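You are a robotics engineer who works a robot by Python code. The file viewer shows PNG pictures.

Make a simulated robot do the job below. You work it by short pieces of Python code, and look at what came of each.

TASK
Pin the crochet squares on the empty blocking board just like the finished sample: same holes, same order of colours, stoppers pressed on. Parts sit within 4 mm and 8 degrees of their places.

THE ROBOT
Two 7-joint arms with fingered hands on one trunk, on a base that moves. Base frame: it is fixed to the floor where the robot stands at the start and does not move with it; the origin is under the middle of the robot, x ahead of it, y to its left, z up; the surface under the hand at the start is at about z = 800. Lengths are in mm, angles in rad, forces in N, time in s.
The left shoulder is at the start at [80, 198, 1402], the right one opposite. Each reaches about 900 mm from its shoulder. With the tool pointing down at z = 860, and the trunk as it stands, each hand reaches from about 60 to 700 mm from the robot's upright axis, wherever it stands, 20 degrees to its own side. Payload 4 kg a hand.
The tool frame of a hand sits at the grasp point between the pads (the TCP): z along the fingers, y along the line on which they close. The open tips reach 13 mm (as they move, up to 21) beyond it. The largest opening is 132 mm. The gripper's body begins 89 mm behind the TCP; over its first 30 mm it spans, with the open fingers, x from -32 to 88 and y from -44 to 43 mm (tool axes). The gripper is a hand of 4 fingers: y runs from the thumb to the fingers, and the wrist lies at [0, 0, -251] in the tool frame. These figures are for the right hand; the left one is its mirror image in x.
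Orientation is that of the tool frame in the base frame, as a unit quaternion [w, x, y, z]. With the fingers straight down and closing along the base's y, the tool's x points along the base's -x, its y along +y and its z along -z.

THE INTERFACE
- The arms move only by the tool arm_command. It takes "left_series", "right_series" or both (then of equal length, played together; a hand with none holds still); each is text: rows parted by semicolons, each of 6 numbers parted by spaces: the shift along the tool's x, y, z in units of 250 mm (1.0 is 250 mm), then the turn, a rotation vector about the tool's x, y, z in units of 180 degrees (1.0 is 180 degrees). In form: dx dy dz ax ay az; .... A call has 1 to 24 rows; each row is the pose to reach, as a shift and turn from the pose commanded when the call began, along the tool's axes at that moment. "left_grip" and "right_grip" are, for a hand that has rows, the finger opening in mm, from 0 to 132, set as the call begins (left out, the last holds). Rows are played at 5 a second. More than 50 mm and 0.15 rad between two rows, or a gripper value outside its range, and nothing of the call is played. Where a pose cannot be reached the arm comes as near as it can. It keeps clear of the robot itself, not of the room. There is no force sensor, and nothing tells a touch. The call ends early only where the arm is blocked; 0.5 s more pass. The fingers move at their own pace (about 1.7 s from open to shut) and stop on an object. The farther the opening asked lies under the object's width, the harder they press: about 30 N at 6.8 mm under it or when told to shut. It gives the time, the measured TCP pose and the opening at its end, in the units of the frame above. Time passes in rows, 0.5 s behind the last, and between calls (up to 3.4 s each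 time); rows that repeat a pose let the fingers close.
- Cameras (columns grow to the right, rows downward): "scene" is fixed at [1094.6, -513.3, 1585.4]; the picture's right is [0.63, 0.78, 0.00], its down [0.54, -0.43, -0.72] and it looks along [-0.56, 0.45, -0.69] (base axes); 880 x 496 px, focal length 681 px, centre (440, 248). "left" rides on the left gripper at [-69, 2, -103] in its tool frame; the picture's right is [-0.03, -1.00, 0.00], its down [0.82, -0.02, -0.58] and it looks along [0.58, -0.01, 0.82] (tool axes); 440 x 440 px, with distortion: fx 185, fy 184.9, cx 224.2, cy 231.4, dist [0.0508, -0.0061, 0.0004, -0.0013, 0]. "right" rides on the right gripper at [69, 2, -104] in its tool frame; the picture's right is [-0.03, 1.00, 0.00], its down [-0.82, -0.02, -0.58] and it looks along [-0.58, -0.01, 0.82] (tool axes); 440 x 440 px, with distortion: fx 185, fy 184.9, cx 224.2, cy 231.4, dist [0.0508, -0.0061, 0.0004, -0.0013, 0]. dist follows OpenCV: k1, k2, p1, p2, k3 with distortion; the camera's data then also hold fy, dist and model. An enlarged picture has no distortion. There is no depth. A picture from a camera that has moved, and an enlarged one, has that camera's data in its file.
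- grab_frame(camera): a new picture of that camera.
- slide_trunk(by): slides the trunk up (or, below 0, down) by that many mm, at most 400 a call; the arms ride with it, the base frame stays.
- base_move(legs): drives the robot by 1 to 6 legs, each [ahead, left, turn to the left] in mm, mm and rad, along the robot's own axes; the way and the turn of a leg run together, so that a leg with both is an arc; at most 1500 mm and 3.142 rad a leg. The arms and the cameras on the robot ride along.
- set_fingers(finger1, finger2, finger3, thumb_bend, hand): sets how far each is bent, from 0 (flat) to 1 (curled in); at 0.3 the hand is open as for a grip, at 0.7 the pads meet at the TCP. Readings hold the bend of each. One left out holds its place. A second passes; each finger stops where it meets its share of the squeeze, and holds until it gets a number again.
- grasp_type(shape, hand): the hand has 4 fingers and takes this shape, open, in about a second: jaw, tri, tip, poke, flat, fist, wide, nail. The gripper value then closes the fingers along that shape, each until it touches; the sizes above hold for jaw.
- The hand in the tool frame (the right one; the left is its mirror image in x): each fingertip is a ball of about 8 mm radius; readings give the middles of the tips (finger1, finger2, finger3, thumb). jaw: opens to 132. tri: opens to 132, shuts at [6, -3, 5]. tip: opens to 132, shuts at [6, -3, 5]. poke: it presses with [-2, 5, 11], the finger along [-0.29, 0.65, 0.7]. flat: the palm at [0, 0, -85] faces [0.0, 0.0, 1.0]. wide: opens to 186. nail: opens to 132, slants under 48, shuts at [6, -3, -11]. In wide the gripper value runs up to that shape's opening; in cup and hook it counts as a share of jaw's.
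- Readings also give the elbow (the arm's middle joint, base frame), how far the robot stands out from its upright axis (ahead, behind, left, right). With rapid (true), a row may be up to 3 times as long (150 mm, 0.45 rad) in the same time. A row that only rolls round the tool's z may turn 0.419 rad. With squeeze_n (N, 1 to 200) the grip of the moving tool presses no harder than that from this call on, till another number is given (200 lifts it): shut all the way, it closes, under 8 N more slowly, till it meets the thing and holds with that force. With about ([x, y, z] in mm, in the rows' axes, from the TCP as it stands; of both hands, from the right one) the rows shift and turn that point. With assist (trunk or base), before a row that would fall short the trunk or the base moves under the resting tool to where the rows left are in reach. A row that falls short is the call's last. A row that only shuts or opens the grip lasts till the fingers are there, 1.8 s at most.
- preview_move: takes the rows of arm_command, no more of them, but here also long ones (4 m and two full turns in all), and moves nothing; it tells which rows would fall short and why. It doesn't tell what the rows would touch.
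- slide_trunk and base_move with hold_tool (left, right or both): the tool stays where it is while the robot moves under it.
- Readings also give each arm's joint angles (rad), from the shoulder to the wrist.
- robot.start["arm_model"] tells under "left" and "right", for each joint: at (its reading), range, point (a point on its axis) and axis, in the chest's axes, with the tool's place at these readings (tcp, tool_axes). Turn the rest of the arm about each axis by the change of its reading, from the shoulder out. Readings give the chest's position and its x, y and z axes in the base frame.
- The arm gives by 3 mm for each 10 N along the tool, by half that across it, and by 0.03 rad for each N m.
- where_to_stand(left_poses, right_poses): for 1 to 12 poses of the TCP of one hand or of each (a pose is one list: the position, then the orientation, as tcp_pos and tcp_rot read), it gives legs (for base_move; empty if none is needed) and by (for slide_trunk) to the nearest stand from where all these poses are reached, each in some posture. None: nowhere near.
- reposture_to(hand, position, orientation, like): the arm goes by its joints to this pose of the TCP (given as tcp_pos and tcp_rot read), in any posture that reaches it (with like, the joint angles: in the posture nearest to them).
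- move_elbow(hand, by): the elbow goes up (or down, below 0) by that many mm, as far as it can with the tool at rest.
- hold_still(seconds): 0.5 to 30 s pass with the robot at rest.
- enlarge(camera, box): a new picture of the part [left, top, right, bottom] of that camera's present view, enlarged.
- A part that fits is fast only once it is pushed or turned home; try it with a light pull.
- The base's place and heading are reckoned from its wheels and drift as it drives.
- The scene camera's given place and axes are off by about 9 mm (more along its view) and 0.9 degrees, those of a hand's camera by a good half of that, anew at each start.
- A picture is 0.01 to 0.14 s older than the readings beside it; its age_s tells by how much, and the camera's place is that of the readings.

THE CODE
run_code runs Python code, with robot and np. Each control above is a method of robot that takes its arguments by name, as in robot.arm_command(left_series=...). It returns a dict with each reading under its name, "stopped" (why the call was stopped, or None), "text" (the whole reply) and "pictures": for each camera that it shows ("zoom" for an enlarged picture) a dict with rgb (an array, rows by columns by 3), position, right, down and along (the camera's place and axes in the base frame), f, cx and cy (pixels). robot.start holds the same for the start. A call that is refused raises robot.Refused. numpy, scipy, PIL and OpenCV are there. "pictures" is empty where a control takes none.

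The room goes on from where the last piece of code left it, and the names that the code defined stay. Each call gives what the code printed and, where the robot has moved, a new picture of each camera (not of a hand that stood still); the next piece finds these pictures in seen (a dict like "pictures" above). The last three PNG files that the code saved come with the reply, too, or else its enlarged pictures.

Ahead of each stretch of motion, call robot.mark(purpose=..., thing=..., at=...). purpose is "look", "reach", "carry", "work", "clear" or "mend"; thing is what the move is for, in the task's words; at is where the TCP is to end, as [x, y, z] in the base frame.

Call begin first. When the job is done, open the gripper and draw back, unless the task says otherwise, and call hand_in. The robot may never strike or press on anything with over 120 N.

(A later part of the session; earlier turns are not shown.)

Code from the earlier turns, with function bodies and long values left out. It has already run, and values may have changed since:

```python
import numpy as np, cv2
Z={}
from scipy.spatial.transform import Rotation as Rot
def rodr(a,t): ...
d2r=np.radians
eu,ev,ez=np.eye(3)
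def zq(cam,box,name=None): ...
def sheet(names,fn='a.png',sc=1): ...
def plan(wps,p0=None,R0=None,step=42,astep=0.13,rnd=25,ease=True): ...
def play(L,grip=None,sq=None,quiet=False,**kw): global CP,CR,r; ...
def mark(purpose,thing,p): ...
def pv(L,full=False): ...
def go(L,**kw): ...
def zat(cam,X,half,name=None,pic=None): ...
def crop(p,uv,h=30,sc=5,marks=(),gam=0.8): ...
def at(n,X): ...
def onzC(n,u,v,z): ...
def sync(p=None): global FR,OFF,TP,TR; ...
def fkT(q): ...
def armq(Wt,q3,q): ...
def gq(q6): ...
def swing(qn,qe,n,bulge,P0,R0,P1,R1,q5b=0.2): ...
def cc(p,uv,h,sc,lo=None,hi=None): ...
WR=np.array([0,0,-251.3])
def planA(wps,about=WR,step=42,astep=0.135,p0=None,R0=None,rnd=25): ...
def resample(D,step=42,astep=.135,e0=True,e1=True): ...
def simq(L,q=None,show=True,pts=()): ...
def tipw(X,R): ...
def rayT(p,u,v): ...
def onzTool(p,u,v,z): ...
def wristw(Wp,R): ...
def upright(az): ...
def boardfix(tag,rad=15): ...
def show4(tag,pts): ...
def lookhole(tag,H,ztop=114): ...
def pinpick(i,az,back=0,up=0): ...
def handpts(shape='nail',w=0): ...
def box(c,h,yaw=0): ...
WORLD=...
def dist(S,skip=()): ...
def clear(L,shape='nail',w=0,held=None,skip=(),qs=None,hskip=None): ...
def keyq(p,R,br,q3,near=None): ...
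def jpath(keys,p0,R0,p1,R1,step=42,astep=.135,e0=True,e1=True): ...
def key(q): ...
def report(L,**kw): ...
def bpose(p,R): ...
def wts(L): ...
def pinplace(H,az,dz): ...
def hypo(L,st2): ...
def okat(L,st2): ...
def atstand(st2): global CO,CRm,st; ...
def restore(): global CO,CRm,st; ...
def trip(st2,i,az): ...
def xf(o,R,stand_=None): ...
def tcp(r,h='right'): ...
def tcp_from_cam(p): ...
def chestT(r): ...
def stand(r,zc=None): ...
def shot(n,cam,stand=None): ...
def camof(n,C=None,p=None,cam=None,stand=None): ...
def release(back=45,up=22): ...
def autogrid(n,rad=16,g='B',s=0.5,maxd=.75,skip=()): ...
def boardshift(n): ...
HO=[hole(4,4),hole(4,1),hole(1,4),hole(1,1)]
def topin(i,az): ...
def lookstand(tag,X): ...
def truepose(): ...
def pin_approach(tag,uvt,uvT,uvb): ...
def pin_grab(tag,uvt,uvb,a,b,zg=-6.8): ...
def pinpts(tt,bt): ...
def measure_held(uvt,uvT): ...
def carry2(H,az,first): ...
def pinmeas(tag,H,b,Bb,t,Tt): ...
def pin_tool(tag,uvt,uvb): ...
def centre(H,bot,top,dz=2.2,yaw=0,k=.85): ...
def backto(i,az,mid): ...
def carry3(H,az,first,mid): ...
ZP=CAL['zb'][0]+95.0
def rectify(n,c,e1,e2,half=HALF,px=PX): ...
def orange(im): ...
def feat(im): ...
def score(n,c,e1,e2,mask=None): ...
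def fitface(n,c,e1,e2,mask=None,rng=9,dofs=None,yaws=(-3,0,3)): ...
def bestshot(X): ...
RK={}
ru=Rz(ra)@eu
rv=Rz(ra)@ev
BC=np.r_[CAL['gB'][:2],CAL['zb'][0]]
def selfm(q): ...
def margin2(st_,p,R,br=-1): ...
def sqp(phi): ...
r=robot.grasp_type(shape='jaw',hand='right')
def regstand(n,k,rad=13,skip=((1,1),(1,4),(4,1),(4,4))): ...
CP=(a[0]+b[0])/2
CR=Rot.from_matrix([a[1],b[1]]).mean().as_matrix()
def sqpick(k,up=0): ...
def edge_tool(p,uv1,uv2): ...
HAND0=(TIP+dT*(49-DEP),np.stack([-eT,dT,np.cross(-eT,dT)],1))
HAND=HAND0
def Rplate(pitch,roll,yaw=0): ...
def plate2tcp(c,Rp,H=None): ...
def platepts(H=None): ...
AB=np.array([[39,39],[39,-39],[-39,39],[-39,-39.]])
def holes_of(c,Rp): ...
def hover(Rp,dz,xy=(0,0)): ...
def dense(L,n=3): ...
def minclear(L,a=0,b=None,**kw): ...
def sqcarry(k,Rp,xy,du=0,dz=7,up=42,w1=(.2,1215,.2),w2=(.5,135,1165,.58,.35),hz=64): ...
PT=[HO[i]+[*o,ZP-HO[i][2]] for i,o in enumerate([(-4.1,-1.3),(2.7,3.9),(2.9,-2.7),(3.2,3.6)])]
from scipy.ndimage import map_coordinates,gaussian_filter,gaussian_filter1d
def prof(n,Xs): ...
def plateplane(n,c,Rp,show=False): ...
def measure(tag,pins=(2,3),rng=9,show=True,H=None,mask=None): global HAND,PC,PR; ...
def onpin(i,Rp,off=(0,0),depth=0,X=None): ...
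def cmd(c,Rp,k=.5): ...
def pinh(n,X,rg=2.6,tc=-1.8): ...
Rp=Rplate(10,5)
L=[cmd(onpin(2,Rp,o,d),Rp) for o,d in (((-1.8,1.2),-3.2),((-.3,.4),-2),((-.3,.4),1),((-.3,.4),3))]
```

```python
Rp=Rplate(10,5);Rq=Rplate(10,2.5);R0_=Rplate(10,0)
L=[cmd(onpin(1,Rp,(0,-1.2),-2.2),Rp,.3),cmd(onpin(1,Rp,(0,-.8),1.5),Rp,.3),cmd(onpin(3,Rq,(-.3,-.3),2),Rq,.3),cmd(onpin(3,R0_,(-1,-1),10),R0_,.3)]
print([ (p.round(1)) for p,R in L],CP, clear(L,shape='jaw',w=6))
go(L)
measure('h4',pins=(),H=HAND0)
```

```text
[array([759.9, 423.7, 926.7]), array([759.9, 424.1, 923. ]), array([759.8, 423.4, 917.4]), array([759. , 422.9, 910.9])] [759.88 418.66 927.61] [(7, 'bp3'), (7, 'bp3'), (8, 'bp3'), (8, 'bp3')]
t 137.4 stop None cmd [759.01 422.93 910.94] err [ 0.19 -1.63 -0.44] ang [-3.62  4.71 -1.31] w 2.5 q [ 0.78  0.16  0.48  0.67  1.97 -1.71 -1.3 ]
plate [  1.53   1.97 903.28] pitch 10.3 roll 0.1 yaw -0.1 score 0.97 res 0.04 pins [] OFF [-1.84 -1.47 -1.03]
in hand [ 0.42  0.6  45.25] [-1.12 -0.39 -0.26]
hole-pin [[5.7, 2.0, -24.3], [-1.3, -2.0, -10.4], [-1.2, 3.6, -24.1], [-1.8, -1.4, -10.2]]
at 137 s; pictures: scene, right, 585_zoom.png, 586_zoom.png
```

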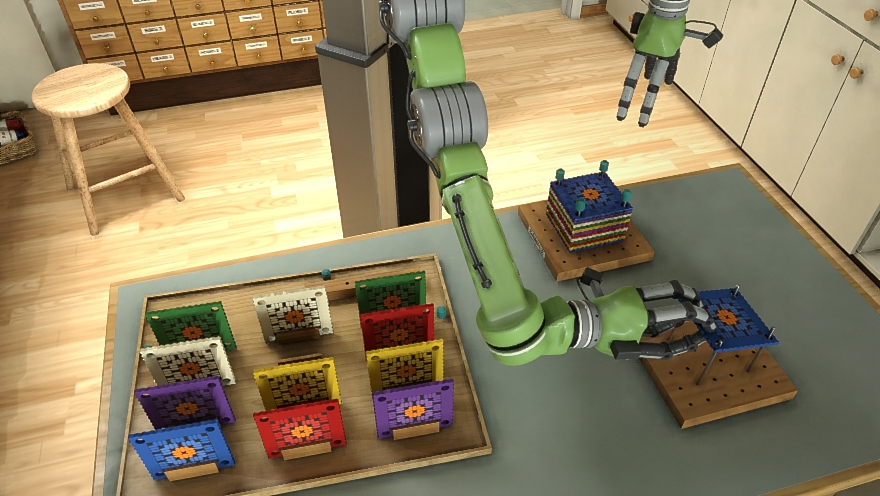

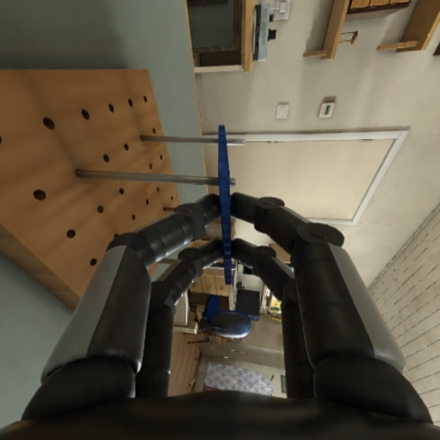

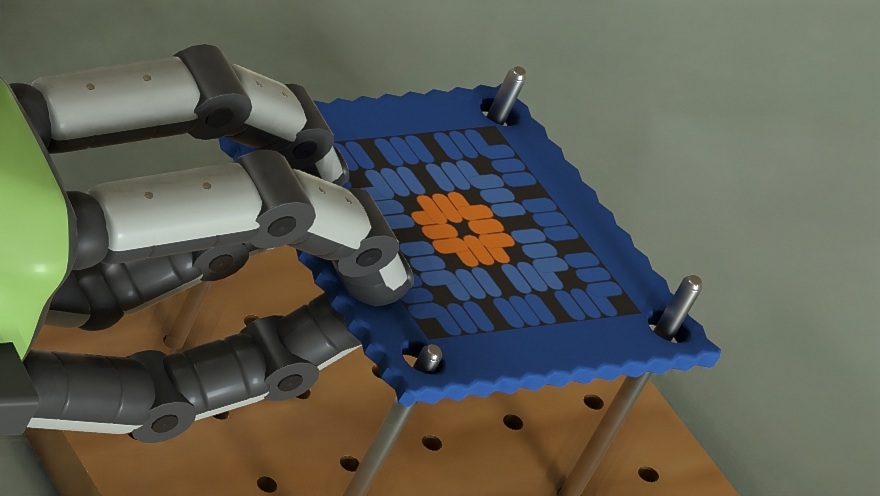

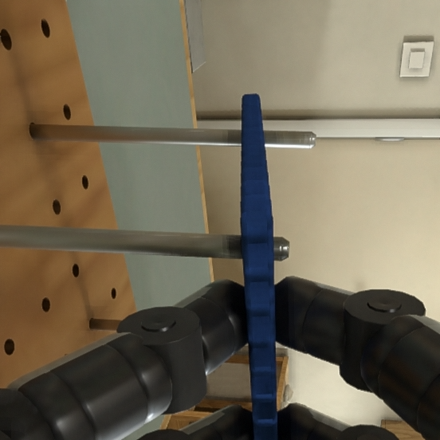

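```python
Rp=Rplate(15,0)
def lowpose(zt,Rp,xy=(0,1)):
    p,R=cmd(BC+[xy[0],xy[1],0],Rp,.3);p[2]=zt;return p,R
pl,Rl=lowpose(878,Rp)
L=plan([(pl,Rl)],step=12)
print(len(L),clear(L,shape='jaw',w=6,skip=('bp0','bp1','bp2','bp3')),clear([(pl,Rl)],shape='jaw',w=20,skip=('bp0','bp1','bp2','bp3')),clear(L,shape='jaw',w=6))
go(L)
zat('scene',BC+[0,-20,40],60,'h5s');zq('right',[60,60,340,340],'h5r')
```

```text
5 [(29, 'p3'), (26, 'board'), (17, 'board'), (11, 'board'), (9, 'board')] [(5, 'board')] [(7, 'bp3'), (6, 'bp3'), (5, 'bp3'), (4, 'bp3'), (4, 'bp3')]
t 139.0 stop None cmd [756.34 421.61 878.  ] err [ 1.15 -1.68 -0.4 ] ang [-1.39  3.42 -1.05] w 2.6 q [ 0.77  0.19  0.44  0.64  1.87 -1.66 -1.35]
at 139 s; pictures: scene, right, 590_zoom.png, 591_zoom.png
```

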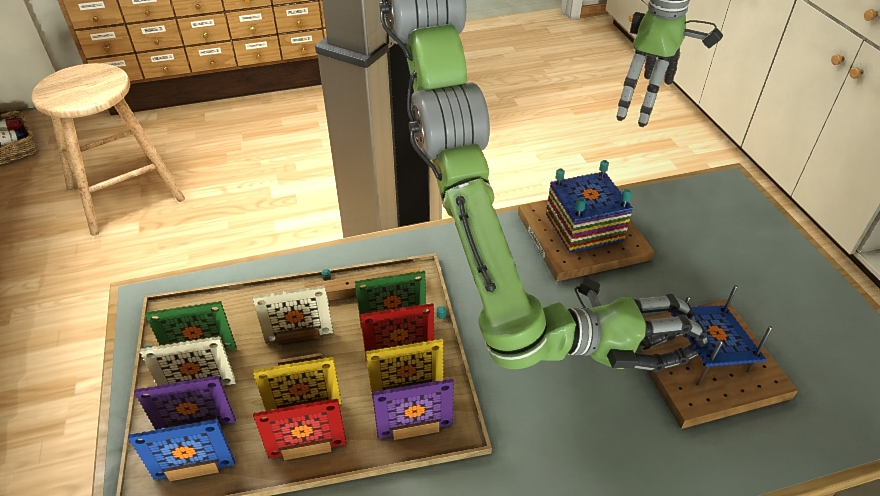

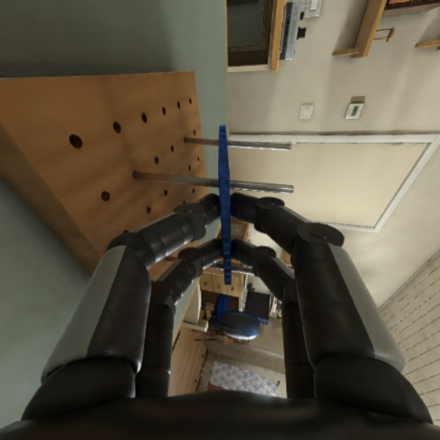

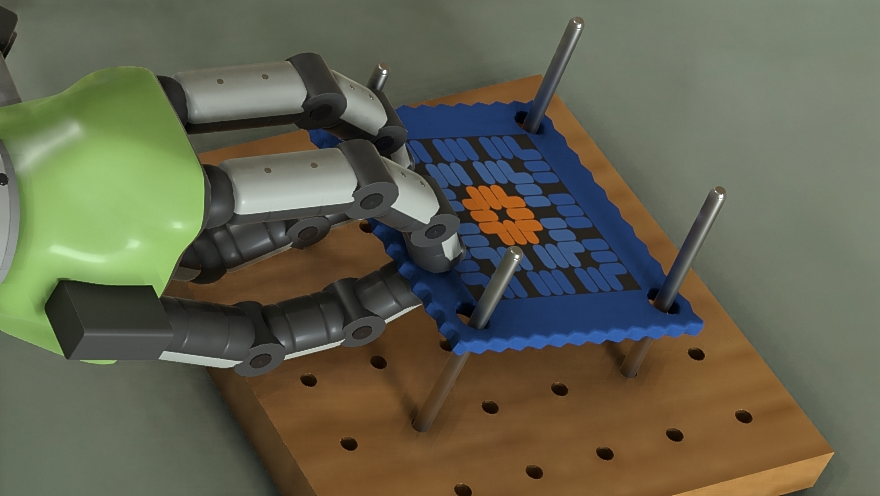

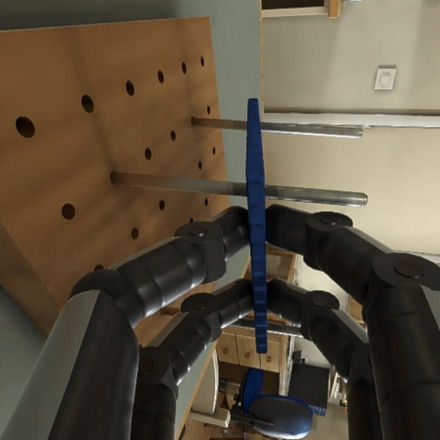

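```python
back=np.array([0,-np.cos(d2r(13)),np.sin(d2r(13))])
L=[(CP+back*d,CR) for d in (0,4,16,34,48)]
print(clear(L,shape='jaw',w=22,skip=('bp0','bp1','bp2','bp3')))
mark('clear','blue square',L[-1][0]);go(L,grip=22)
zat('scene',BC+[0,0,45],50,'d1s')
```

```text
[(5, 'board'), (6, 'board'), (13, 'board'), (3, 'p3'), (-4, 'p3')]
t 141.3 stop None cmd [756.34 374.84 888.8 ] err [ 0.13 -1.14  1.8 ] ang [-1.39  3.42 -1.05] w 22.8 q [ 0.87  0.16  0.48  0.66  1.9  -1.8  -1.28]
at 141 s; pictures: scene, right, 595_zoom.png
```

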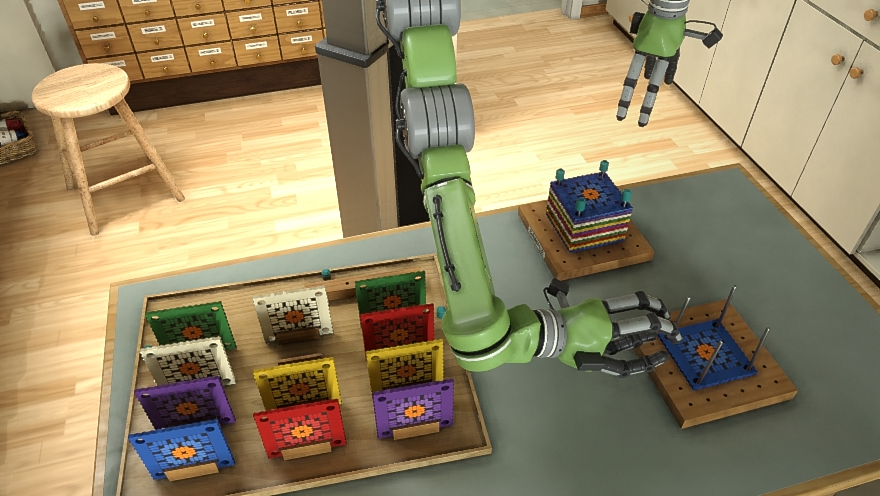

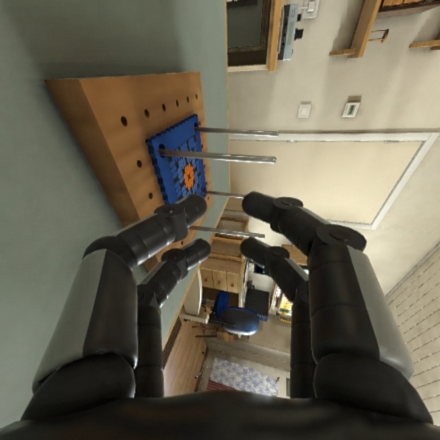

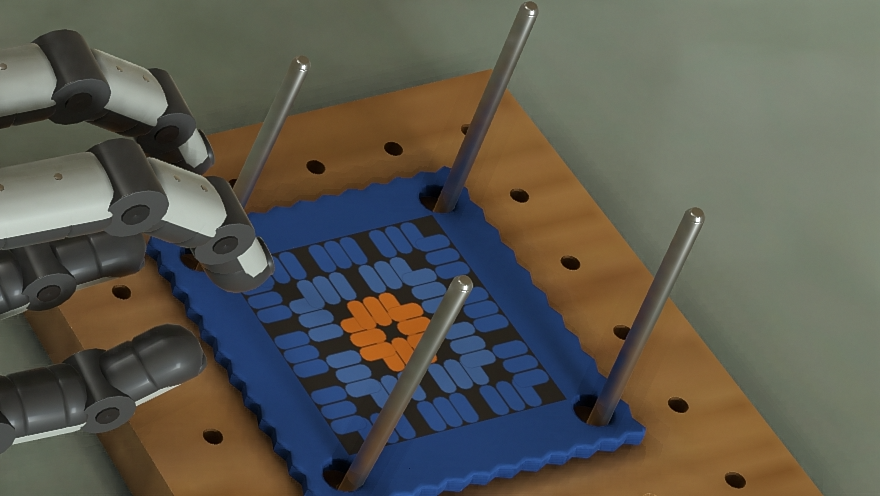

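```python
print([(Z['pt%d'%i]['f'],Z['pt%d'%i]['rgb'].shape) for i in range(4)])
FL=[(421.5,235),(462.5,257),(436,259.5),(464.5,254)]
ims=[]
for i in range(4):
    half=Z['pt%d'%i]['f'];half=248*681/half
    zat('scene',HO[i]+[0,0,95],half,'q%d'%i)
    ims.append(np.vstack([crop(Z['pt%d'%i],FL[i],70,1.5,[FL[i]]),crop(Z['q%d'%i],(440,248),140,.75)]))
print(half);sheet(ims,'a.png')
c,e1,e2,sc=fitface('d1s',BC+[0,0,6],eu,ev);print(c-BC,np.degrees(np.arctan2(e1[1],e1[0])),sc)
zat('scene',RK['p3'],40,'p3c');c,e1,e2,sc=fitface('p3c',RK['p3']+ru*3,rv,ez);print(c-RK['p3'],e1,sc)
```

```text
[(4121.5, (496, 880, 3)), (4121.5, (496, 880, 3)), (4121.5, (496, 880, 3)), (4106.9, (496, 880, 3))]
41.12298814190753
[-1.72 -2.06  6.  ] 0.1721719818339179 0.8833773732185364
[ 2.99 -0.24  0.62] [0.07 1.   0.  ] 0.8901647925376892
at 141 s; pictures: a.png
```

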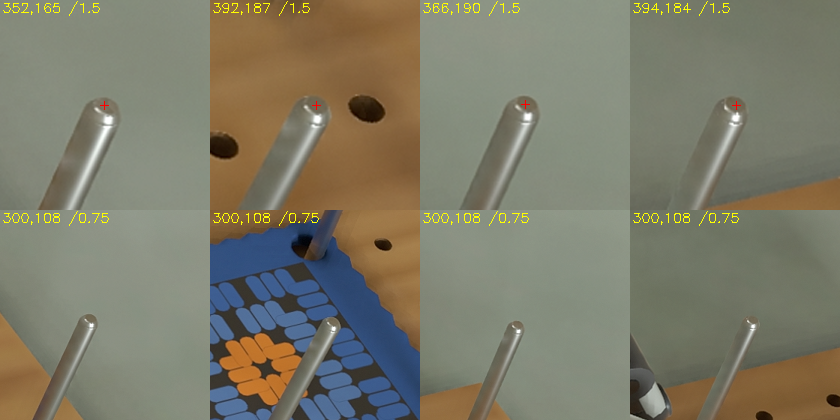

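```python
def subpk(S):
    j,i=np.unravel_index(np.nanargmax(S),S.shape);d=[0,0]
    if 0<i<S.shape[1]-1: d[0]=.5*(S[j,i-1]-S[j,i+1])/(S[j,i-1]-2*S[j,i]+S[j,i+1])
    if 0<j<S.shape[0]-1: d[1]=.5*(S[j-1,i]-S[j+1,i])/(S[j-1,i]-2*S[j,i]+S[j+1,i])
    return i+d[0],j+d[1],S[j,i]
def pintops(tag,show=True,which=range(4)):
    zat('scene',BC+[0,0,95],41,tag);g=cv2.cvtColor(Z[tag]['rgb'],cv2.COLOR_RGB2GRAY).astype(np.float32);ims=[];out=[]
    for i in which:
        t=cv2.cvtColor(Z['pt%d'%i]['rgb'],cv2.COLOR_RGB2GRAY).astype(np.float32);fx,fy=FL[i]
        T_=cv2.getRectSubPix(t,(41,41),(fx-.5,fy-.5+8));yy,xx=np.mgrid[-12:29,-20:21].astype(float)
        ax=np.array([-.43,.9]);al=np.clip(xx*ax[0]+yy*ax[1],3,22);m=(np.hypot(xx-al*ax[0],yy-al*ax[1])<(8.5 if i==1 else 10.5)).astype(np.float32)
        u,v=at(tag,HO[i]+[0,0,ZP-HO[i][2]]);x0,y0=int(u)-55,int(v)-45
        S=cv2.matchTemplate(g[y0:y0+110,x0:x0+110],T_,cv2.TM_CCOEFF_NORMED,mask=m);S[~np.isfinite(S)]=-1;a,b,sc=subpk(S)
        uv=(x0+a+20+.5,y0+b+12+.5);X=onzC(tag,*uv,ZP);PT[i]=X;out.append((np.round((X-HO[i])[:2],1).tolist(),round(float(sc),2)))
        ims.append(crop(Z[tag],uv,22,4,[uv]))
    print('pin tops',out)
    if show: sheet(ims,'pins.png')
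pintops('P1')
```

```text
pin tops [([-0.4, -4.5], 0.96), ([2.8, 3.9], 0.97), ([3.0, -4.6], 0.94), ([3.6, 3.6], 0.95)]
at 141 s; pictures: pins.png
```

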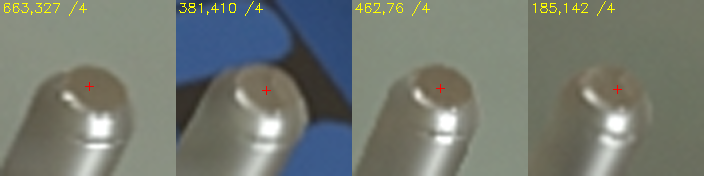

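```python
FL[3]=(463,254)
PO=np.array([2.3,1.0,1.0])
def sqreturn(k,pre=(),up=27,bulge=(.3,.55,.7,.92)):
    p0,R0=(pre[-1] if pre else (CP,CR));pe,Re=sqpick(k,up);pe=pe+PO
    def mid(sw,ro):
        Rs=rodr(ru,d2r(90*sw))@Re;Rfull=rodr(ru,d2r(90))@Re;return Rs@Rot.from_rotvec(Rot.from_matrix(Rfull.T@R0).as_rotvec()*ro).as_matrix()
    W0=p0+R0@WR;We=pe+Re@WR;W=[]
    for f,zf,sw,ro in ((.2,.48,.66,.62),(.72,1.02,.25,.1)):
        w=W0+(We-W0)*f;w[2]=W0[2]+(We[2]-W0[2])*zf;W.append((*wristw(w,mid(sw,ro)),60))
    return list(pre)+planA(W+[(pe,Re)],p0=p0,R0=R0,step=52,astep=.17)
L=sqreturn('y3');report(L,shape='jaw',w=22);print(len(L),pv(L))
```

```text
[ 0.87  0.15  0.51  0.66  1.83 -1.78 -1.19] [758. 369. 888.] wr [731. 130. 963.] az 83 pitch 17 (6, 'p3')
[ 0.88  0.08  0.61  0.71  1.72 -1.78 -0.99] [758. 356. 886.] wr [729. 128. 987.] az 83 pitch 24 (25, 'p3')
[ 0.89  0.02  0.7   0.74  1.62 -1.81 -0.77] [754. 341. 886.] wr [ 728.  125. 1012.] az 83 pitch 30 (45, 'table')
[ 0.89 -0.04  0.8   0.76  1.54 -1.88 -0.56] [746. 324. 888.] wr [ 726.  122. 1036.] az 84 pitch 36 (52, 'table')
[ 0.9  -0.09  0.9   0.77  1.49 -1.99 -0.34] [735. 304. 893.] wr [ 723.  118. 1062.] az 86 pitch 42 (59, 'table')
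[ 0.91 -0.12  0.97  0.79  1.4  -2.   -0.18] [739. 283. 897.] wr [ 721.  114. 1082.] az 84 pitch 47 (65, 'table')
[ 0.92 -0.16  1.04  0.8   1.33 -2.03 -0.01] [740. 260. 902.] wr [ 718.  110. 1102.] az 82 pitch 53 (72, 'table')
[ 0.94 -0.19  1.11  0.8   1.26 -2.09  0.17] [737. 235. 909.] wr [ 715.  105. 1123.] az 80 pitch 58 (75, 'y3')
[ 0.95 -0.22  1.19  0.79  1.21 -2.16  0.34] [731. 208. 916.] wr [ 712.  100. 1142.] az 80 pitch 64 (62, 'y3')
[ 0.96 -0.24  1.26  0.76  1.16 -2.23  0.5 ] [721. 182. 922.] wr [ 709.   95. 1158.] az 82 pitch 70 (51, 'y3')
[ 0.97 -0.27  1.33  0.74  1.1  -2.3   0.64] [709. 153. 928.] wr [ 706.   91. 1171.] az 87 pitch 76 (33, 'y3')
[ 0.99 -0.28  1.33  0.78  0.96 -2.33  0.67] [704. 107. 931.] wr [ 701.   83. 1181.] az 84 pitch 84 (12, 'y3')
[ 1.01 -0.28  1.3   0.82  0.81 -2.32  0.67] [698.  66. 928.] wr [ 698.   77. 1179.] az -90 pitch 88 (13, 'y3')
[ 1.01 -0.28  1.29  0.84  0.75 -2.32  0.67] [694.  48. 929.] wr [ 696.   74. 1179.] az -94 pitch 84 (14, 'y3')
14 every row is in reach
at 141 s; pictures: scene
```

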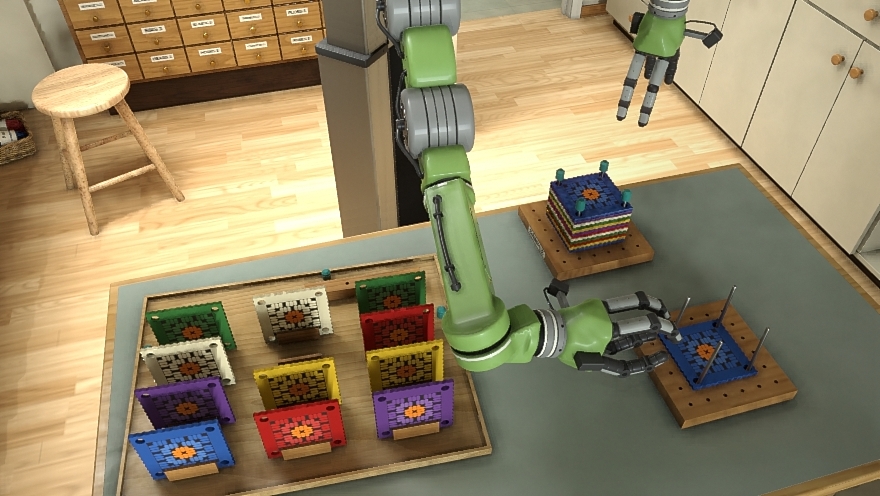

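```python
def sqreturn(k,pre=(),up=30):
    p0,R0=(pre[-1] if pre else (CP,CR));pe,Re=sqpick(k,up);pe=pe+PO
    def mid(sw,ro):
        Rs=rodr(ru,d2r(90*sw))@Re;Rfull=rodr(ru,d2r(90))@Re;return Rs@Rot.from_rotvec(Rot.from_matrix(Rfull.T@R0).as_rotvec()*ro).as_matrix()
    W0=p0+R0@WR;We=pe+Re@WR;W=[]
    for f,zf,sw,ro in ((.2,.5,.66,.62),(.72,1.06,.25,.1)):
        w=W0+(We-W0)*f;w[2]=W0[2]+(We[2]-W0[2])*zf;W.append((*wristw(w,mid(sw,ro)),60))
    L=planA(W+[(pe,Re)],p0=p0,R0=R0,step=52,astep=.17)
    return list(pre)+L+[(pe-ez*d,Re) for d in (10,22,up)]
def edgecheck(k,tag):
    """where the square stands, as the hand camera sees it, against the fingers' middle"""
    sync();zq('right',[130,90,290,250],tag);shot(tag,'right')
    c=TP+TR@HAND0[0];Rp=TR@HAND0[1];x,e=plateplane(tag,c,Rp)
    print('square off the middle: at grip %.1f, tilt %.1f %.1f deg, res %.2f'%(x[0]-40*x[2],*np.degrees(x[1:]),np.abs(e).max()),'tool y is',CR[:,1].round(2),'OFF',OFF)
    return x
L=sqreturn('y3');c=minclear(L,1,len(L)-3,shape='jaw',w=22);print(c,len(L))
if c[0]>=5:
    mark('reach','yellow square',L[-1][0]);go(L,rapid=True);edgecheck('y3','e2')
```

```text
(13, 'p3') 17
t 145.1 stop None cmd [694.19  47.89 901.77] err [ 0.41 -1.64 -0.47] ang [ 0.71 -4.67 -2.04] w 22.6 q [ 1.02 -0.29  1.25  0.85  0.69 -2.24  0.61]
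square off the middle: at grip 0.2, tilt 0.2 -0.0 deg, res 0.15 tool y is [ 1.   -0.07  0.  ] OFF [-1.48 -1.33 -1.  ]
at 145 s; pictures: scene, right, 608_zoom.png
```

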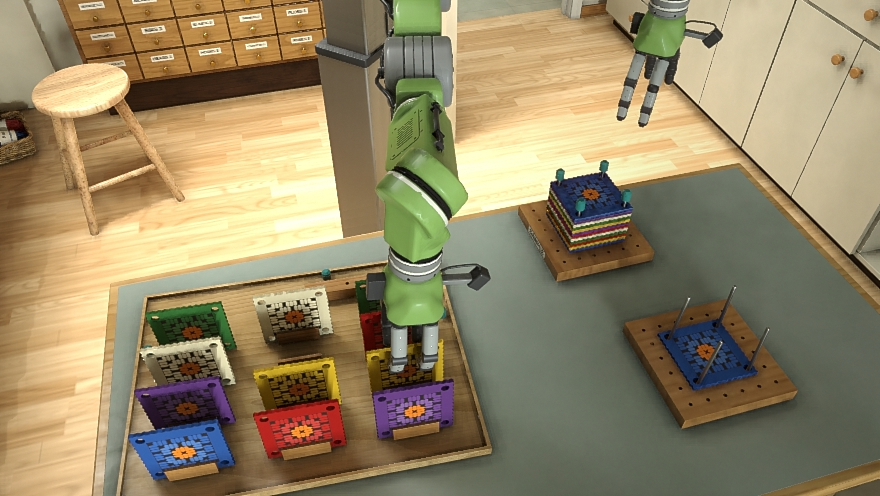

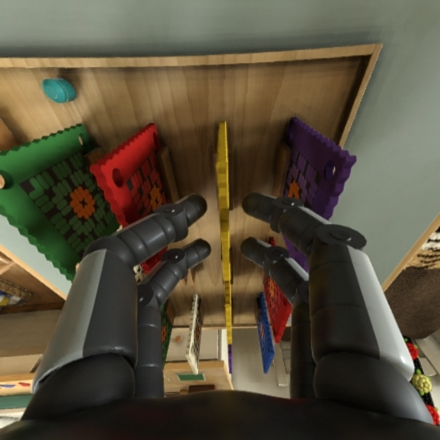

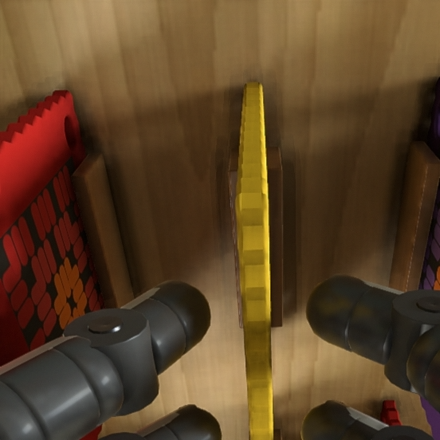

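```python
HD=(np.array([4.0,.5,44.8]),HAND0[1]@Rot.from_rotvec(np.radians([-1.11,-.43,-.2])).as_matrix())
def sqcarry(pe,Re,du=0,up=42,w1=(.25,1205,.3),w2=(.45,.62,1150,.63,.4),hz=62):
    p0,R0=CP,CR
    def mid(sw,ro):
        Rs=rodr(ru,d2r(90*sw))@R0;Rfull=rodr(ru,d2r(90))@R0;return Rs@Rot.from_rotvec(Rot.from_matrix(Rfull.T@Re).as_rotvec()*ro).as_matrix()
    D0=[(p0+[0,0,z],R0) for z in (7,20,36)]
    W0=p0+R0@WR;We=pe+Re@WR;W=[]
    if du: W+=[(p0+[0,0,up+22]+ru*du+rv*12,R0,20)]
    A=W0+ru*du;A=A+rv*(w1[0]*(We[1]-W0[1]));A[2]=w1[1]
    W+=[(*wristw(A,mid(w1[2],0)),40),(*wristw([A[0]+w2[0]*(We[0]-A[0]),W0[1]+w2[1]*(We[1]-W0[1]),w2[2]],mid(w2[3],w2[4])),60)]
    W+=[(*wristw(We+[-8,-18,hz],mid(.96,.93)),25),(pe,Re)]
    return D0+planA(W,p0=D0[-1][0],step=52,astep=.17)
def order(Rp): return list(np.argsort(holes_of(np.zeros(3),Rp)[:,2]))
def carry(k,name,Rp,dz=9,doit=True,**kw):
    global HAND
    HAND=HD;WORLD.pop(k,None);i=order(Rp)[0]
    pe,Re=plate2tcp(onpin(i,Rp,depth=-dz),Rp);L=sqcarry(pe,Re,**kw)
    c=minclear(L,2,len(L)-1,shape='jaw',w=6,held=platepts());t=pv(L);print(c,len(L),t)
    if doit and c[0]>=12 and c[2]>=14 and 'every row' in t:
        mark('reach',name,CP);play([(CP,CR)]*2,grip=0,sq=20,quiet=True);w=r['right_gripper_width'];print('grip',w)
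        assert 1.5<w<7
        mark('carry',name,L[-1][0]);play(L,rapid=True);return True
    report(L,shape='jaw',w=6,held=platepts());return False
RPL=Rplate(10,4)
if carry('y3','yellow square',RPL): measure('h1',H=HD)
```

```text
(26, 'bp3', 4, 'bp1') 18 every row is in reach
[ 1.01 -0.27  1.25  0.83  0.7  -2.24  0.62] [694.  48. 909.] wr [ 696.   74. 1159.] az -94 pitch 84 (21, 'p3', -1, 'tray')
[ 1.01 -0.28  1.28  0.83  0.72 -2.28  0.64] [694.  48. 922.] wr [ 696.   74. 1172.] az -94 pitch 84 (29, 'p3', 12, 'tray')
[ 1.01 -0.29  1.33  0.82  0.76 -2.33  0.68] [694.  48. 938.] wr [ 696.   74. 1188.] az -94 pitch 84 (40, 'p3', 28, 'tray')
[ 1.   -0.3   1.38  0.78  0.87 -2.35  0.73] [696.  78. 940.] wr [ 696.   79. 1191.] az -94 pitch 90 (43, 'p3', 26, 'tray')
[ 0.98 -0.33  1.45  0.72  1.06 -2.37  0.81] [700. 129. 949.] wr [ 697.   88. 1197.] az 86 pitch 81 (50, 'p3', 30, 'tray')
[ 0.96 -0.34  1.49  0.67  1.21 -2.34  0.85] [705. 179. 960.] wr [ 699.   97. 1197.] az 86 pitch 71 (81, 'p3', 46, 'tray')
[ 0.94 -0.33  1.45  0.69  1.29 -2.28  0.76] [715. 214. 965.] wr [ 701.  105. 1192.] az 83 pitch 64 (108, 'r3', 59, 'table')
[ 0.92 -0.31  1.4   0.72  1.36 -2.22  0.63] [723. 244. 970.] wr [ 704.  112. 1183.] az 82 pitch 58 (128, 'r3', 65, 'table')
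[ 0.9  -0.29  1.34  0.74  1.44 -2.17  0.49] [728. 274. 974.] wr [ 708.  120. 1171.] az 83 pitch 52 (137, 'bp3', 54, 'bp3')
[ 0.89 -0.26  1.29  0.75  1.52 -2.12  0.35] [729. 302. 977.] wr [ 711.  127. 1157.] az 84 pitch 46 (116, 'bp3', 37, 'bp3')
[ 0.87 -0.24  1.22  0.76  1.59 -2.08  0.19] [730. 325. 980.] wr [ 714.  132. 1141.] az 85 pitch 40 (100, 'bp3', 23, 'bp3')
[ 0.86 -0.2   1.14  0.79  1.62 -1.99  0.  ] [741. 342. 982.] wr [ 717.  137. 1125.] az 83 pitch 35 (88, 'bp3', 24, 'bp3')
[ 0.85 -0.17  1.06  0.81  1.66 -1.91 -0.2 ] [749. 357. 984.] wr [ 719.  141. 1108.] az 82 pitch 30 (78, 'bp3', 4, 'bp1')
[ 0.84 -0.14  0.98  0.82  1.73 -1.86 -0.39] [753. 371. 986.] wr [ 721.  144. 1090.] az 82 pitch 24 (71, 'bp3', 19, 'bp1')
[ 0.83 -0.1   0.91  0.82  1.81 -1.83 -0.59] [754. 383. 989.] wr [ 723.  148. 1071.] az 83 pitch 19 (65, 'bp3', 35, 'bp1')
[ 0.83 -0.07  0.84  0.81  1.9  -1.83 -0.77] [751. 394. 994.] wr [ 725.  151. 1055.] az 84 pitch 14 (60, 'bp3', 47, 'bp0')
[ 0.8   0.03  0.7   0.73  1.94 -1.77 -1.01] [756. 408. 964.] wr [ 731.  163. 1011.] az 84 pitch 11 (26, 'bp3', 22, 'bp0')
[ 0.78  0.09  0.61  0.68  1.96 -1.73 -1.15] [759. 417. 945.] wr [734. 170. 986.] az 84 pitch 9 (11, 'bp3', 7, 'bp0')
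at 145 s; pictures: scene
```

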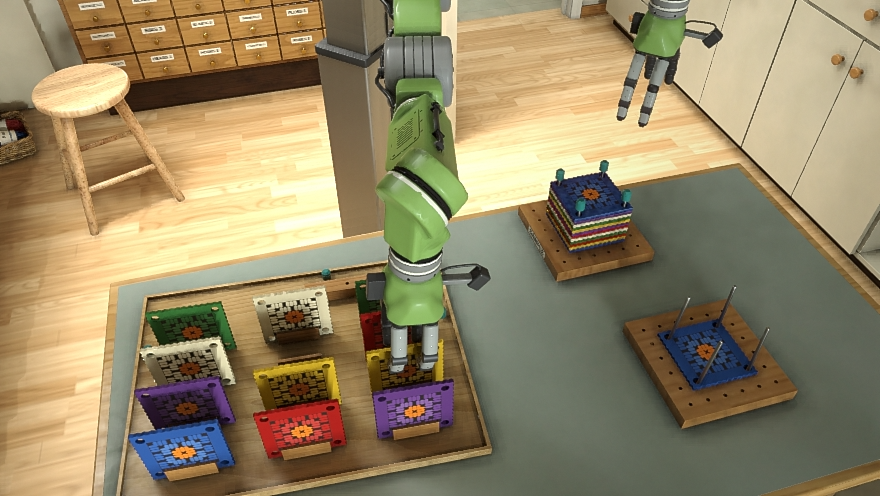

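```python
import itertools
def carry(k,name,Rp,dz=9,doit=True,du=0,first=None):
    global HAND
    HAND=HD;WORLD.pop(k,None);i=order(Rp)[0]
    pe,Re=plate2tcp(onpin(i,Rp,depth=-dz),Rp);C=[]
    for z1,s1,f2,z2,ro,hz in itertools.product((1205,1222),(.3,),(.5,.62),(1155,1175),(.45,.58),(52,64)):
        L=sqcarry(pe,Re,du=du,w1=(.25,z1,s1),w2=(.45,f2,z2,.64,ro),hz=hz);c=minclear(L,3,len(L)-1,shape='jaw',w=6,held=platepts())
        P=np.array([p for p,R in L]);ln=np.linalg.norm(np.diff(P,axis=0),axis=1).sum()
        C.append((min(c[0]+4,c[2],19)*-100+len(L)*10+ln*.1,L,c,(z1,f2,z2,ro,hz)))
    C.sort(key=lambda x:x[0])
    for _,L,c,par in C[:8]:
        t=pv(L)
        if 'every row' in t: break
    print(c,len(L),par,t)
    if doit and c[0]>=12 and c[2]>=14 and 'every row' in t:
        mark('reach',name,CP);play([(CP,CR)]*2,grip=0,sq=20,quiet=True);w=r['right_gripper_width'];print('grip',w)
        assert 1.5<w<7
        mark('carry',name,L[-1][0]);play(L,rapid=True);return True
    report(L,shape='jaw',w=6,held=platepts());return False
if carry('y3','yellow square',RPL): measure('h1',H=HD)
```

```text
(26, 'bp3', 19, 'bp1') 18 (1205, 0.5, 1175, 0.58, 64) every row is in reach
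grip 3.5
t 150.8 stop None cmd [759.14 416.63 945.46] err [-0.22  1.19  0.44] ang [ 2.4  -2.21  3.93] w 3.5 q [ 0.78  0.06  0.67  0.68  1.97 -1.74 -1.13]
plate [ -1.13  -0.42 939.53] pitch 8.7 roll 4.0 yaw 0.4 score 0.98 res 0.07 pins [[-1.67, -1.43], [-2.01, -1.73]] OFF [-0.26  1.53 -0.34]
in hand [ 4.78  1.42 45.56] [ 0.03 -0.41  0.64]
hole-pin [[-1.6, 3.4, 10.4], [-3.7, -4.2, 22.2], [-4.8, 3.0, 15.9], [-4.2, -4.3, 27.7]]
at 151 s; pictures: scene, right, 616_zoom.png, 617_zoom.png
```

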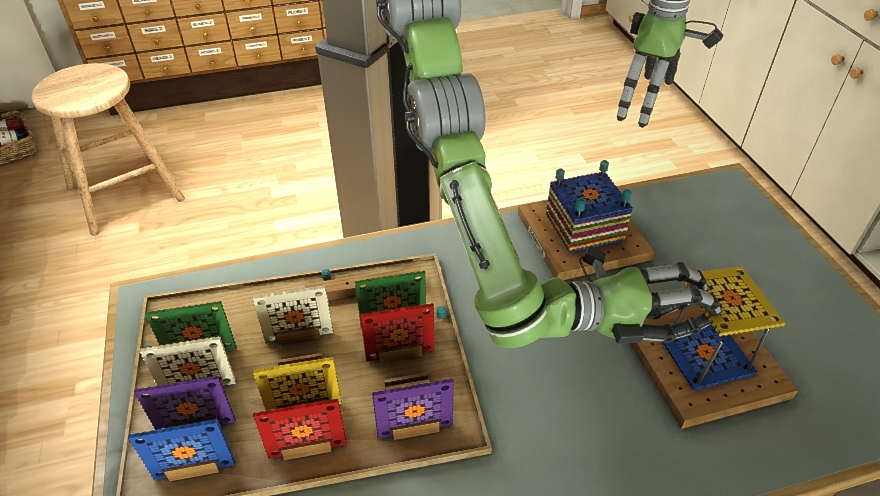

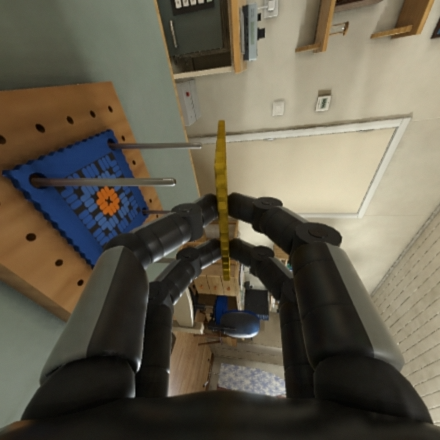

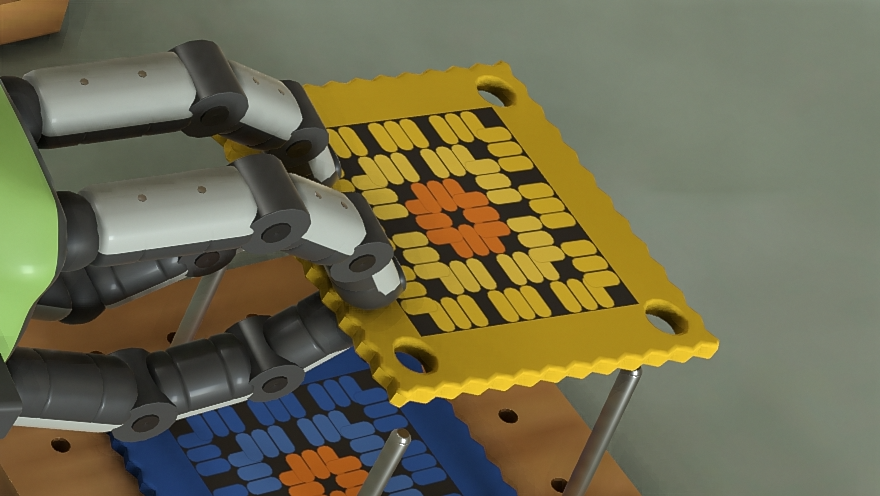

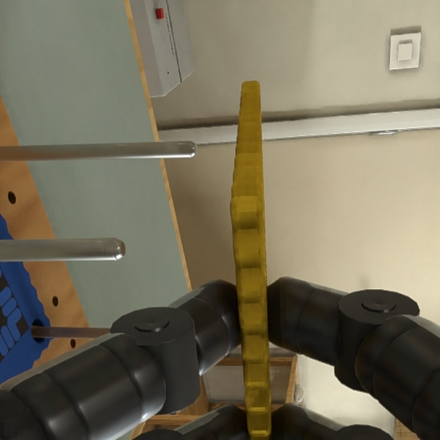

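```python
def threadpath(Rp,pins,c0,tol=1.0,k=.4,last=2.8):
    """plate centres that bring the holes down over the given pins in turn"""
    C=[np.array(c0,float)];tg=[onpin(i,Rp) for i in pins]
    for n,t in enumerate(tg):
        ref=C[-1][:2] if n+1==len(tg) else (tg[n+1][:2] if n==0 else (tg[n+1][:2]+C[-1][:2])/2)
        d=ref-t[:2];xy=t[:2]+d*min(1,tol/max(np.linalg.norm(d),1e-6));sh=np.linalg.norm(xy-C[-1][:2])
        if sh>1.0 or C[-1][2]-t[2]>6:
            za=min(t[2]+2.0,C[-1][2])
            if sh>3.5: C.append(np.r_[C[-1][:2]+(xy-C[-1][:2])*.85,za+(C[-1][2]-za)*.45])
            C.append(np.r_[xy,za])
        C.append(np.r_[xy,t[2]-(last if n+1==len(tg) else 2.4)])
    return C[1:]
def far(Rp):
    C=threadpath(Rp,order(Rp)[:2],PC);L=[cmd(c,Rp,.4) for c in C];print(np.round(np.array(C)-[*BC[:2],ZP],1).tolist());go(L,quiet=True)
far(RPL);measure('h2',pins=(3,),H=HD)
```

```text
[[0.8, -3.2, 14.4], [0.8, -3.2, 10.0], [2.1, -3.6, 9.0], [2.1, -3.6, 4.2]]
plate [  1.56  -1.71 919.79] pitch 9.8 roll 3.8 yaw -0.8 score 0.98 res 6.07 pins [[0.93, -1.85]] OFF [0.87 1.17 0.51]
in hand [ 6.46 -1.25 47.16] [ 0.01 -0.5   0.55]
hole-pin [[1.9, 1.1, -10.0], [-1.8, -6.2, 3.3], [-1.4, 2.4, -4.7], [-2.3, -4.7, 8.5]]
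at 152 s; pictures: scene, right, 622_zoom.png, 623_zoom.png
```

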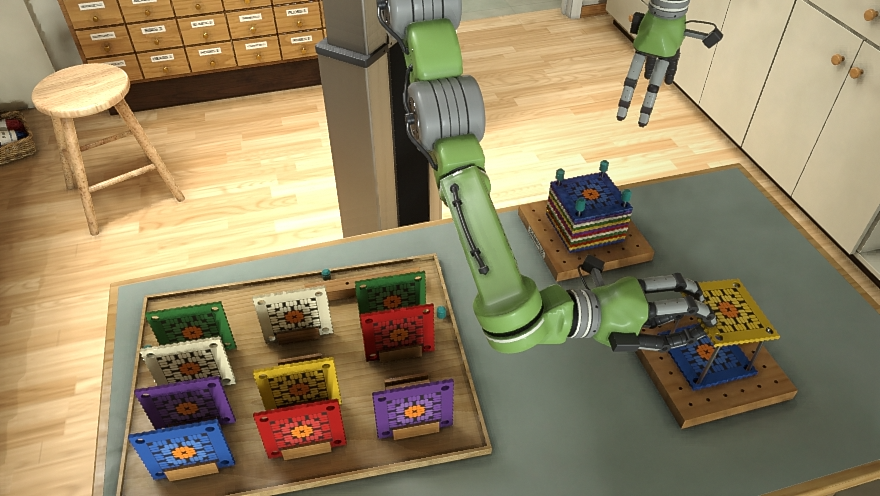

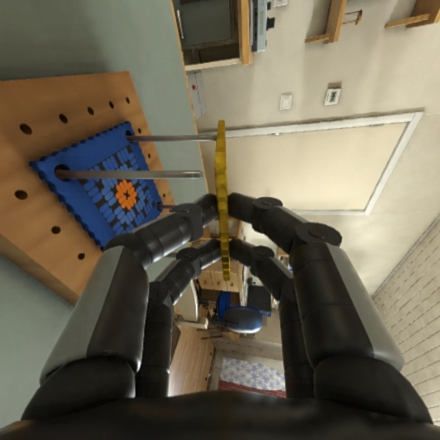

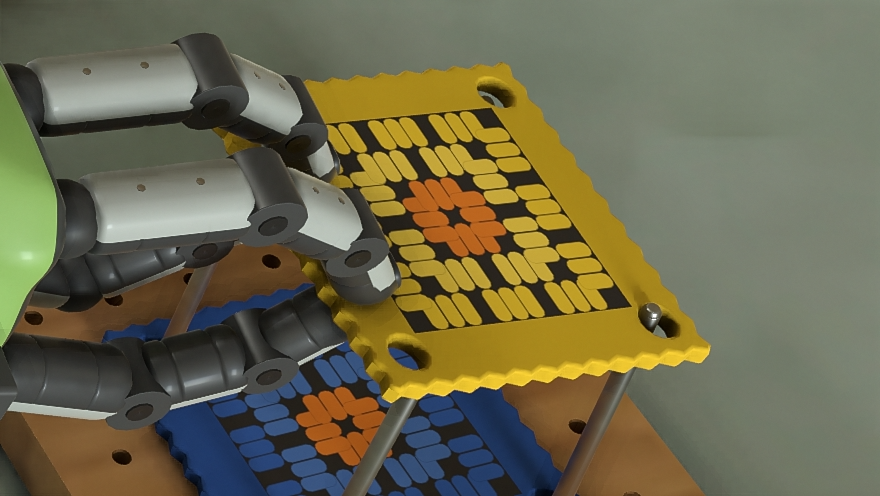

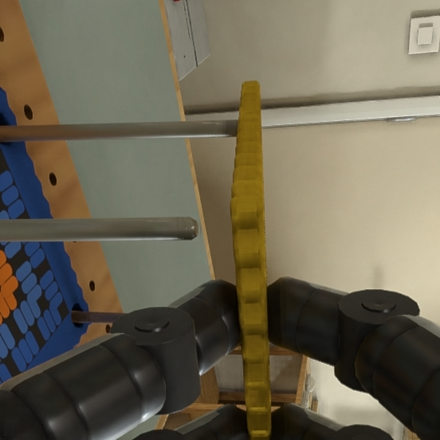

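```python
def near(Rp,pitch=10):
    o=order(Rp);C=threadpath(Rp,o[2:],PC);R0_=Rplate(pitch,0);xy=(C[-1][:2]-BC[:2])*.75
    L=[cmd(c,Rp,.4) for c in C]+[cmd(np.r_[BC[:2]+xy,onpin(o[3],R0_,depth=9.5)[2]],R0_,.4)]
    print(np.round(np.array(C)-[*BC[:2],ZP],1).tolist());go(L,quiet=True)
near(RPL);measure('h3',pins=(),H=HD)
```

```text
[[3.3, 2.7, 1.5], [3.6, 3.4, 0.9], [3.6, 3.4, -3.5], [3.6, 3.4, -9.3]]
plate [  3.51  -1.13 906.13] pitch 10.0 roll 0.2 yaw 0.0 score 0.98 res 0.10 pins [] OFF [-0.74 -1.23  0.53]
in hand [ 4.41 -0.05 45.14] [-0.05 -0.47  0.65]
hole-pin [[3.9, 2.2, -21.3], [0.6, -5.0, -7.7], [0.5, 2.3, -21.0], [-0.1, -4.6, -7.4]]
at 153 s; pictures: scene, right, 628_zoom.png, 629_zoom.png
```

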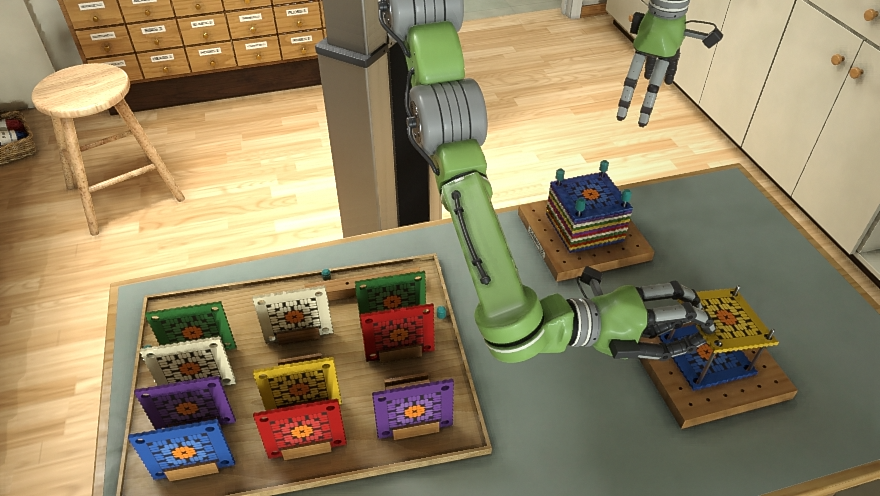

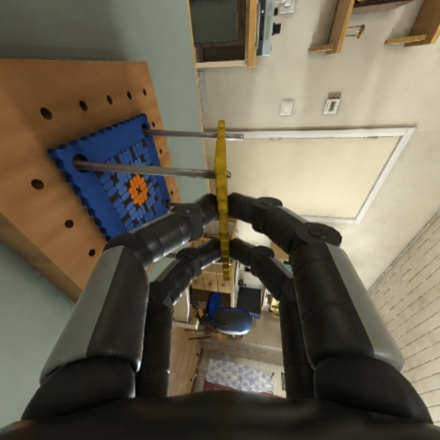

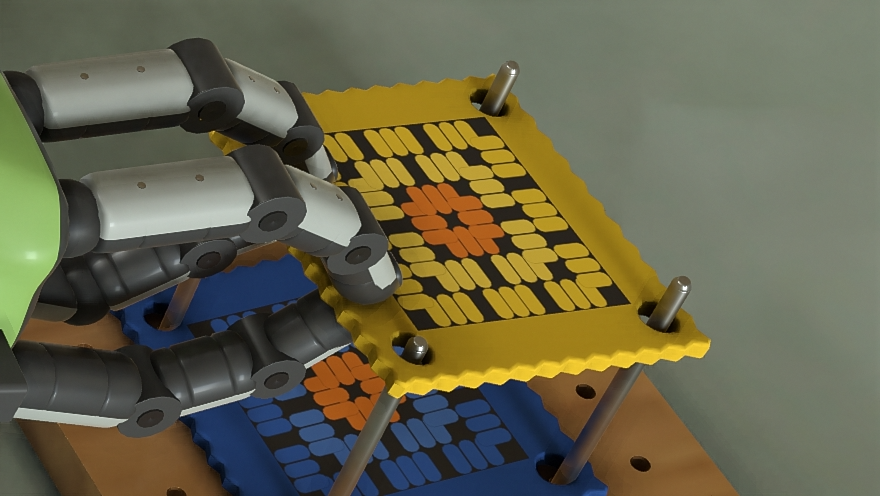

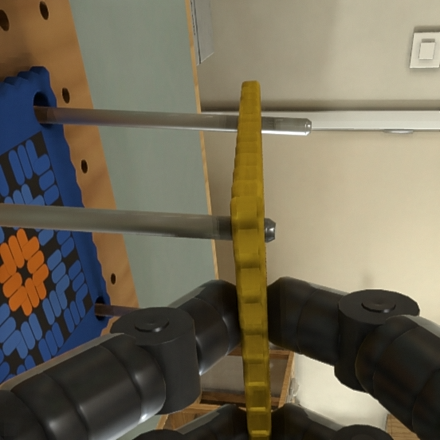

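```python
PINS=('bp0','bp1','bp2','bp3');NST=1
def setstack(n):
    global NST
    NST=n;WORLD['mystack']=box([*BC[:2],BC[2]+3*n],[50,50,3*n],0)
setstack(1)
def lower(pitch=15,xy=(0,1),w=22,gap=5):
    Rp=Rplate(pitch,0)
    for zt in np.arange(876,925,.5):
        pl,Rl=lowpose(zt,Rp,xy)
        if clear([(pl,Rl)],shape='jaw',w=w,skip=PINS+tuple(RK))[0][0]>=gap: break
    return plan([(pl,Rl)],step=13)
def leave(p0,R0,k=None,dv=(0,4,16,34),dp=(0,0,1,4.5),rise=.2):
    pre=[(p0+np.array([0,-d,d*rise]),rodr(eu,-d2r(a))@R0) for d,a in zip(dv,dp)]
    return sqreturn(k,pre) if k else pre
def putgo(name,k,nname,**kw):
    L1=lower(**kw);c1=minclear(L1,shape='jaw',w=6,skip=PINS);print('down to',L1[-1][0],c1)
    assert c1[0]>=3
    go(L1,quiet=True)
    L=leave(CP,CR,k);c=minclear(L,1,len(L)-3,shape='jaw',w=22,skip=PINS+('mystack','board'));c2=minclear(L,1,len(L)-3,shape='jaw',w=22,skip=tuple(RK));t=pv(L);print(c,c2,len(L),t)
    assert c[0]>=3 and c2[0]>=2 and 'every row' in t
    mark('clear',name,L[3][0]);play(L[:4],grip=22,quiet=True) if False else None
    mark('reach',nname,L[-1][0]);play(L,grip=22,rapid=True);setstack(NST+1)
def topcheck(tag):
    zat('scene',BC+[0,0,45],50,tag);c,e1,e2,sc=fitface(tag,BC+[0,0,6*NST],eu,ev)
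    print('top square',NST,'off',(c-BC)[:2].round(1),'yaw %.1f score %.2f'%(np.degrees(np.arctan2(e1[1],e1[0])),sc))
L1=lower();print(L1[-1][0],minclear(L1,shape='jaw',w=6,skip=PINS),minclear(L1,shape='jaw',w=6))
L=leave(*L1[-1],'r3');print(clear(L,shape='jaw',w=22),len(L))
```

```text
[759.28 421.64 877.  ] (9, 'board') (7, 'bp1')
[(5, 'board'), (6, 'board'), (10, 'bp3'), (20, 'bp3'), (26, 'bp3'), (36, 'bp3'), (48, 'bp3'), (55, 'table'), (65, 'table'), (72, 'table'), (80, 'table'), (86, 'r3'), (69, 'r3'), (58, 'r3'), (41, 'r3'), (18, 'r3'), (16, 'r3'), (16, 'r3'), (9, 'r3'), (5, 'r3'), (5, 'r3')] 21
at 153 s; pictures: none, as the robot has not moved
```

```python
def put(name,dv=(0,4,16,34,46),dp=(0,0,1,4.5,9),**kw):
    L1=lower(**kw);c1=minclear(L1,shape='jaw',w=6,skip=PINS);print('down to',L1[-1][0],c1)
    assert c1[0]>=3
    go(L1,quiet=True)
    L=leave(CP,CR,None,dv,dp);c=minclear(L,shape='jaw',w=22,skip=PINS);print(c);assert c[0]>=3
    mark('clear',name,L[-1][0]);go(L,grip=22,quiet=True);setstack(NST+1);topcheck('d1s');pintops('P1')
def reach(k,name):
    L=sqreturn(k);c=minclear(L,1,len(L)-3,shape='jaw',w=22);print(c,len(L));assert c[0]>=8
    mark('reach',name,L[-1][0]);go(L,rapid=True,quiet=True);return edgecheck(k,'e2')
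put('yellow square');sheet(['d1s'])
```

```text
down to [759.28 421.64 877.  ] (9, 'board')
(5, 'board')
top square 2 off [-1.1 -2. ] yaw 0.1 score 0.91
pin tops [([3.9, -4.7], 0.9), ([2.9, 3.2], 0.97), ([4.4, -4.7], 0.96), ([-0.5, 2.7], 0.95)]
at 157 s; pictures: scene, right, pins.png, a.png
```

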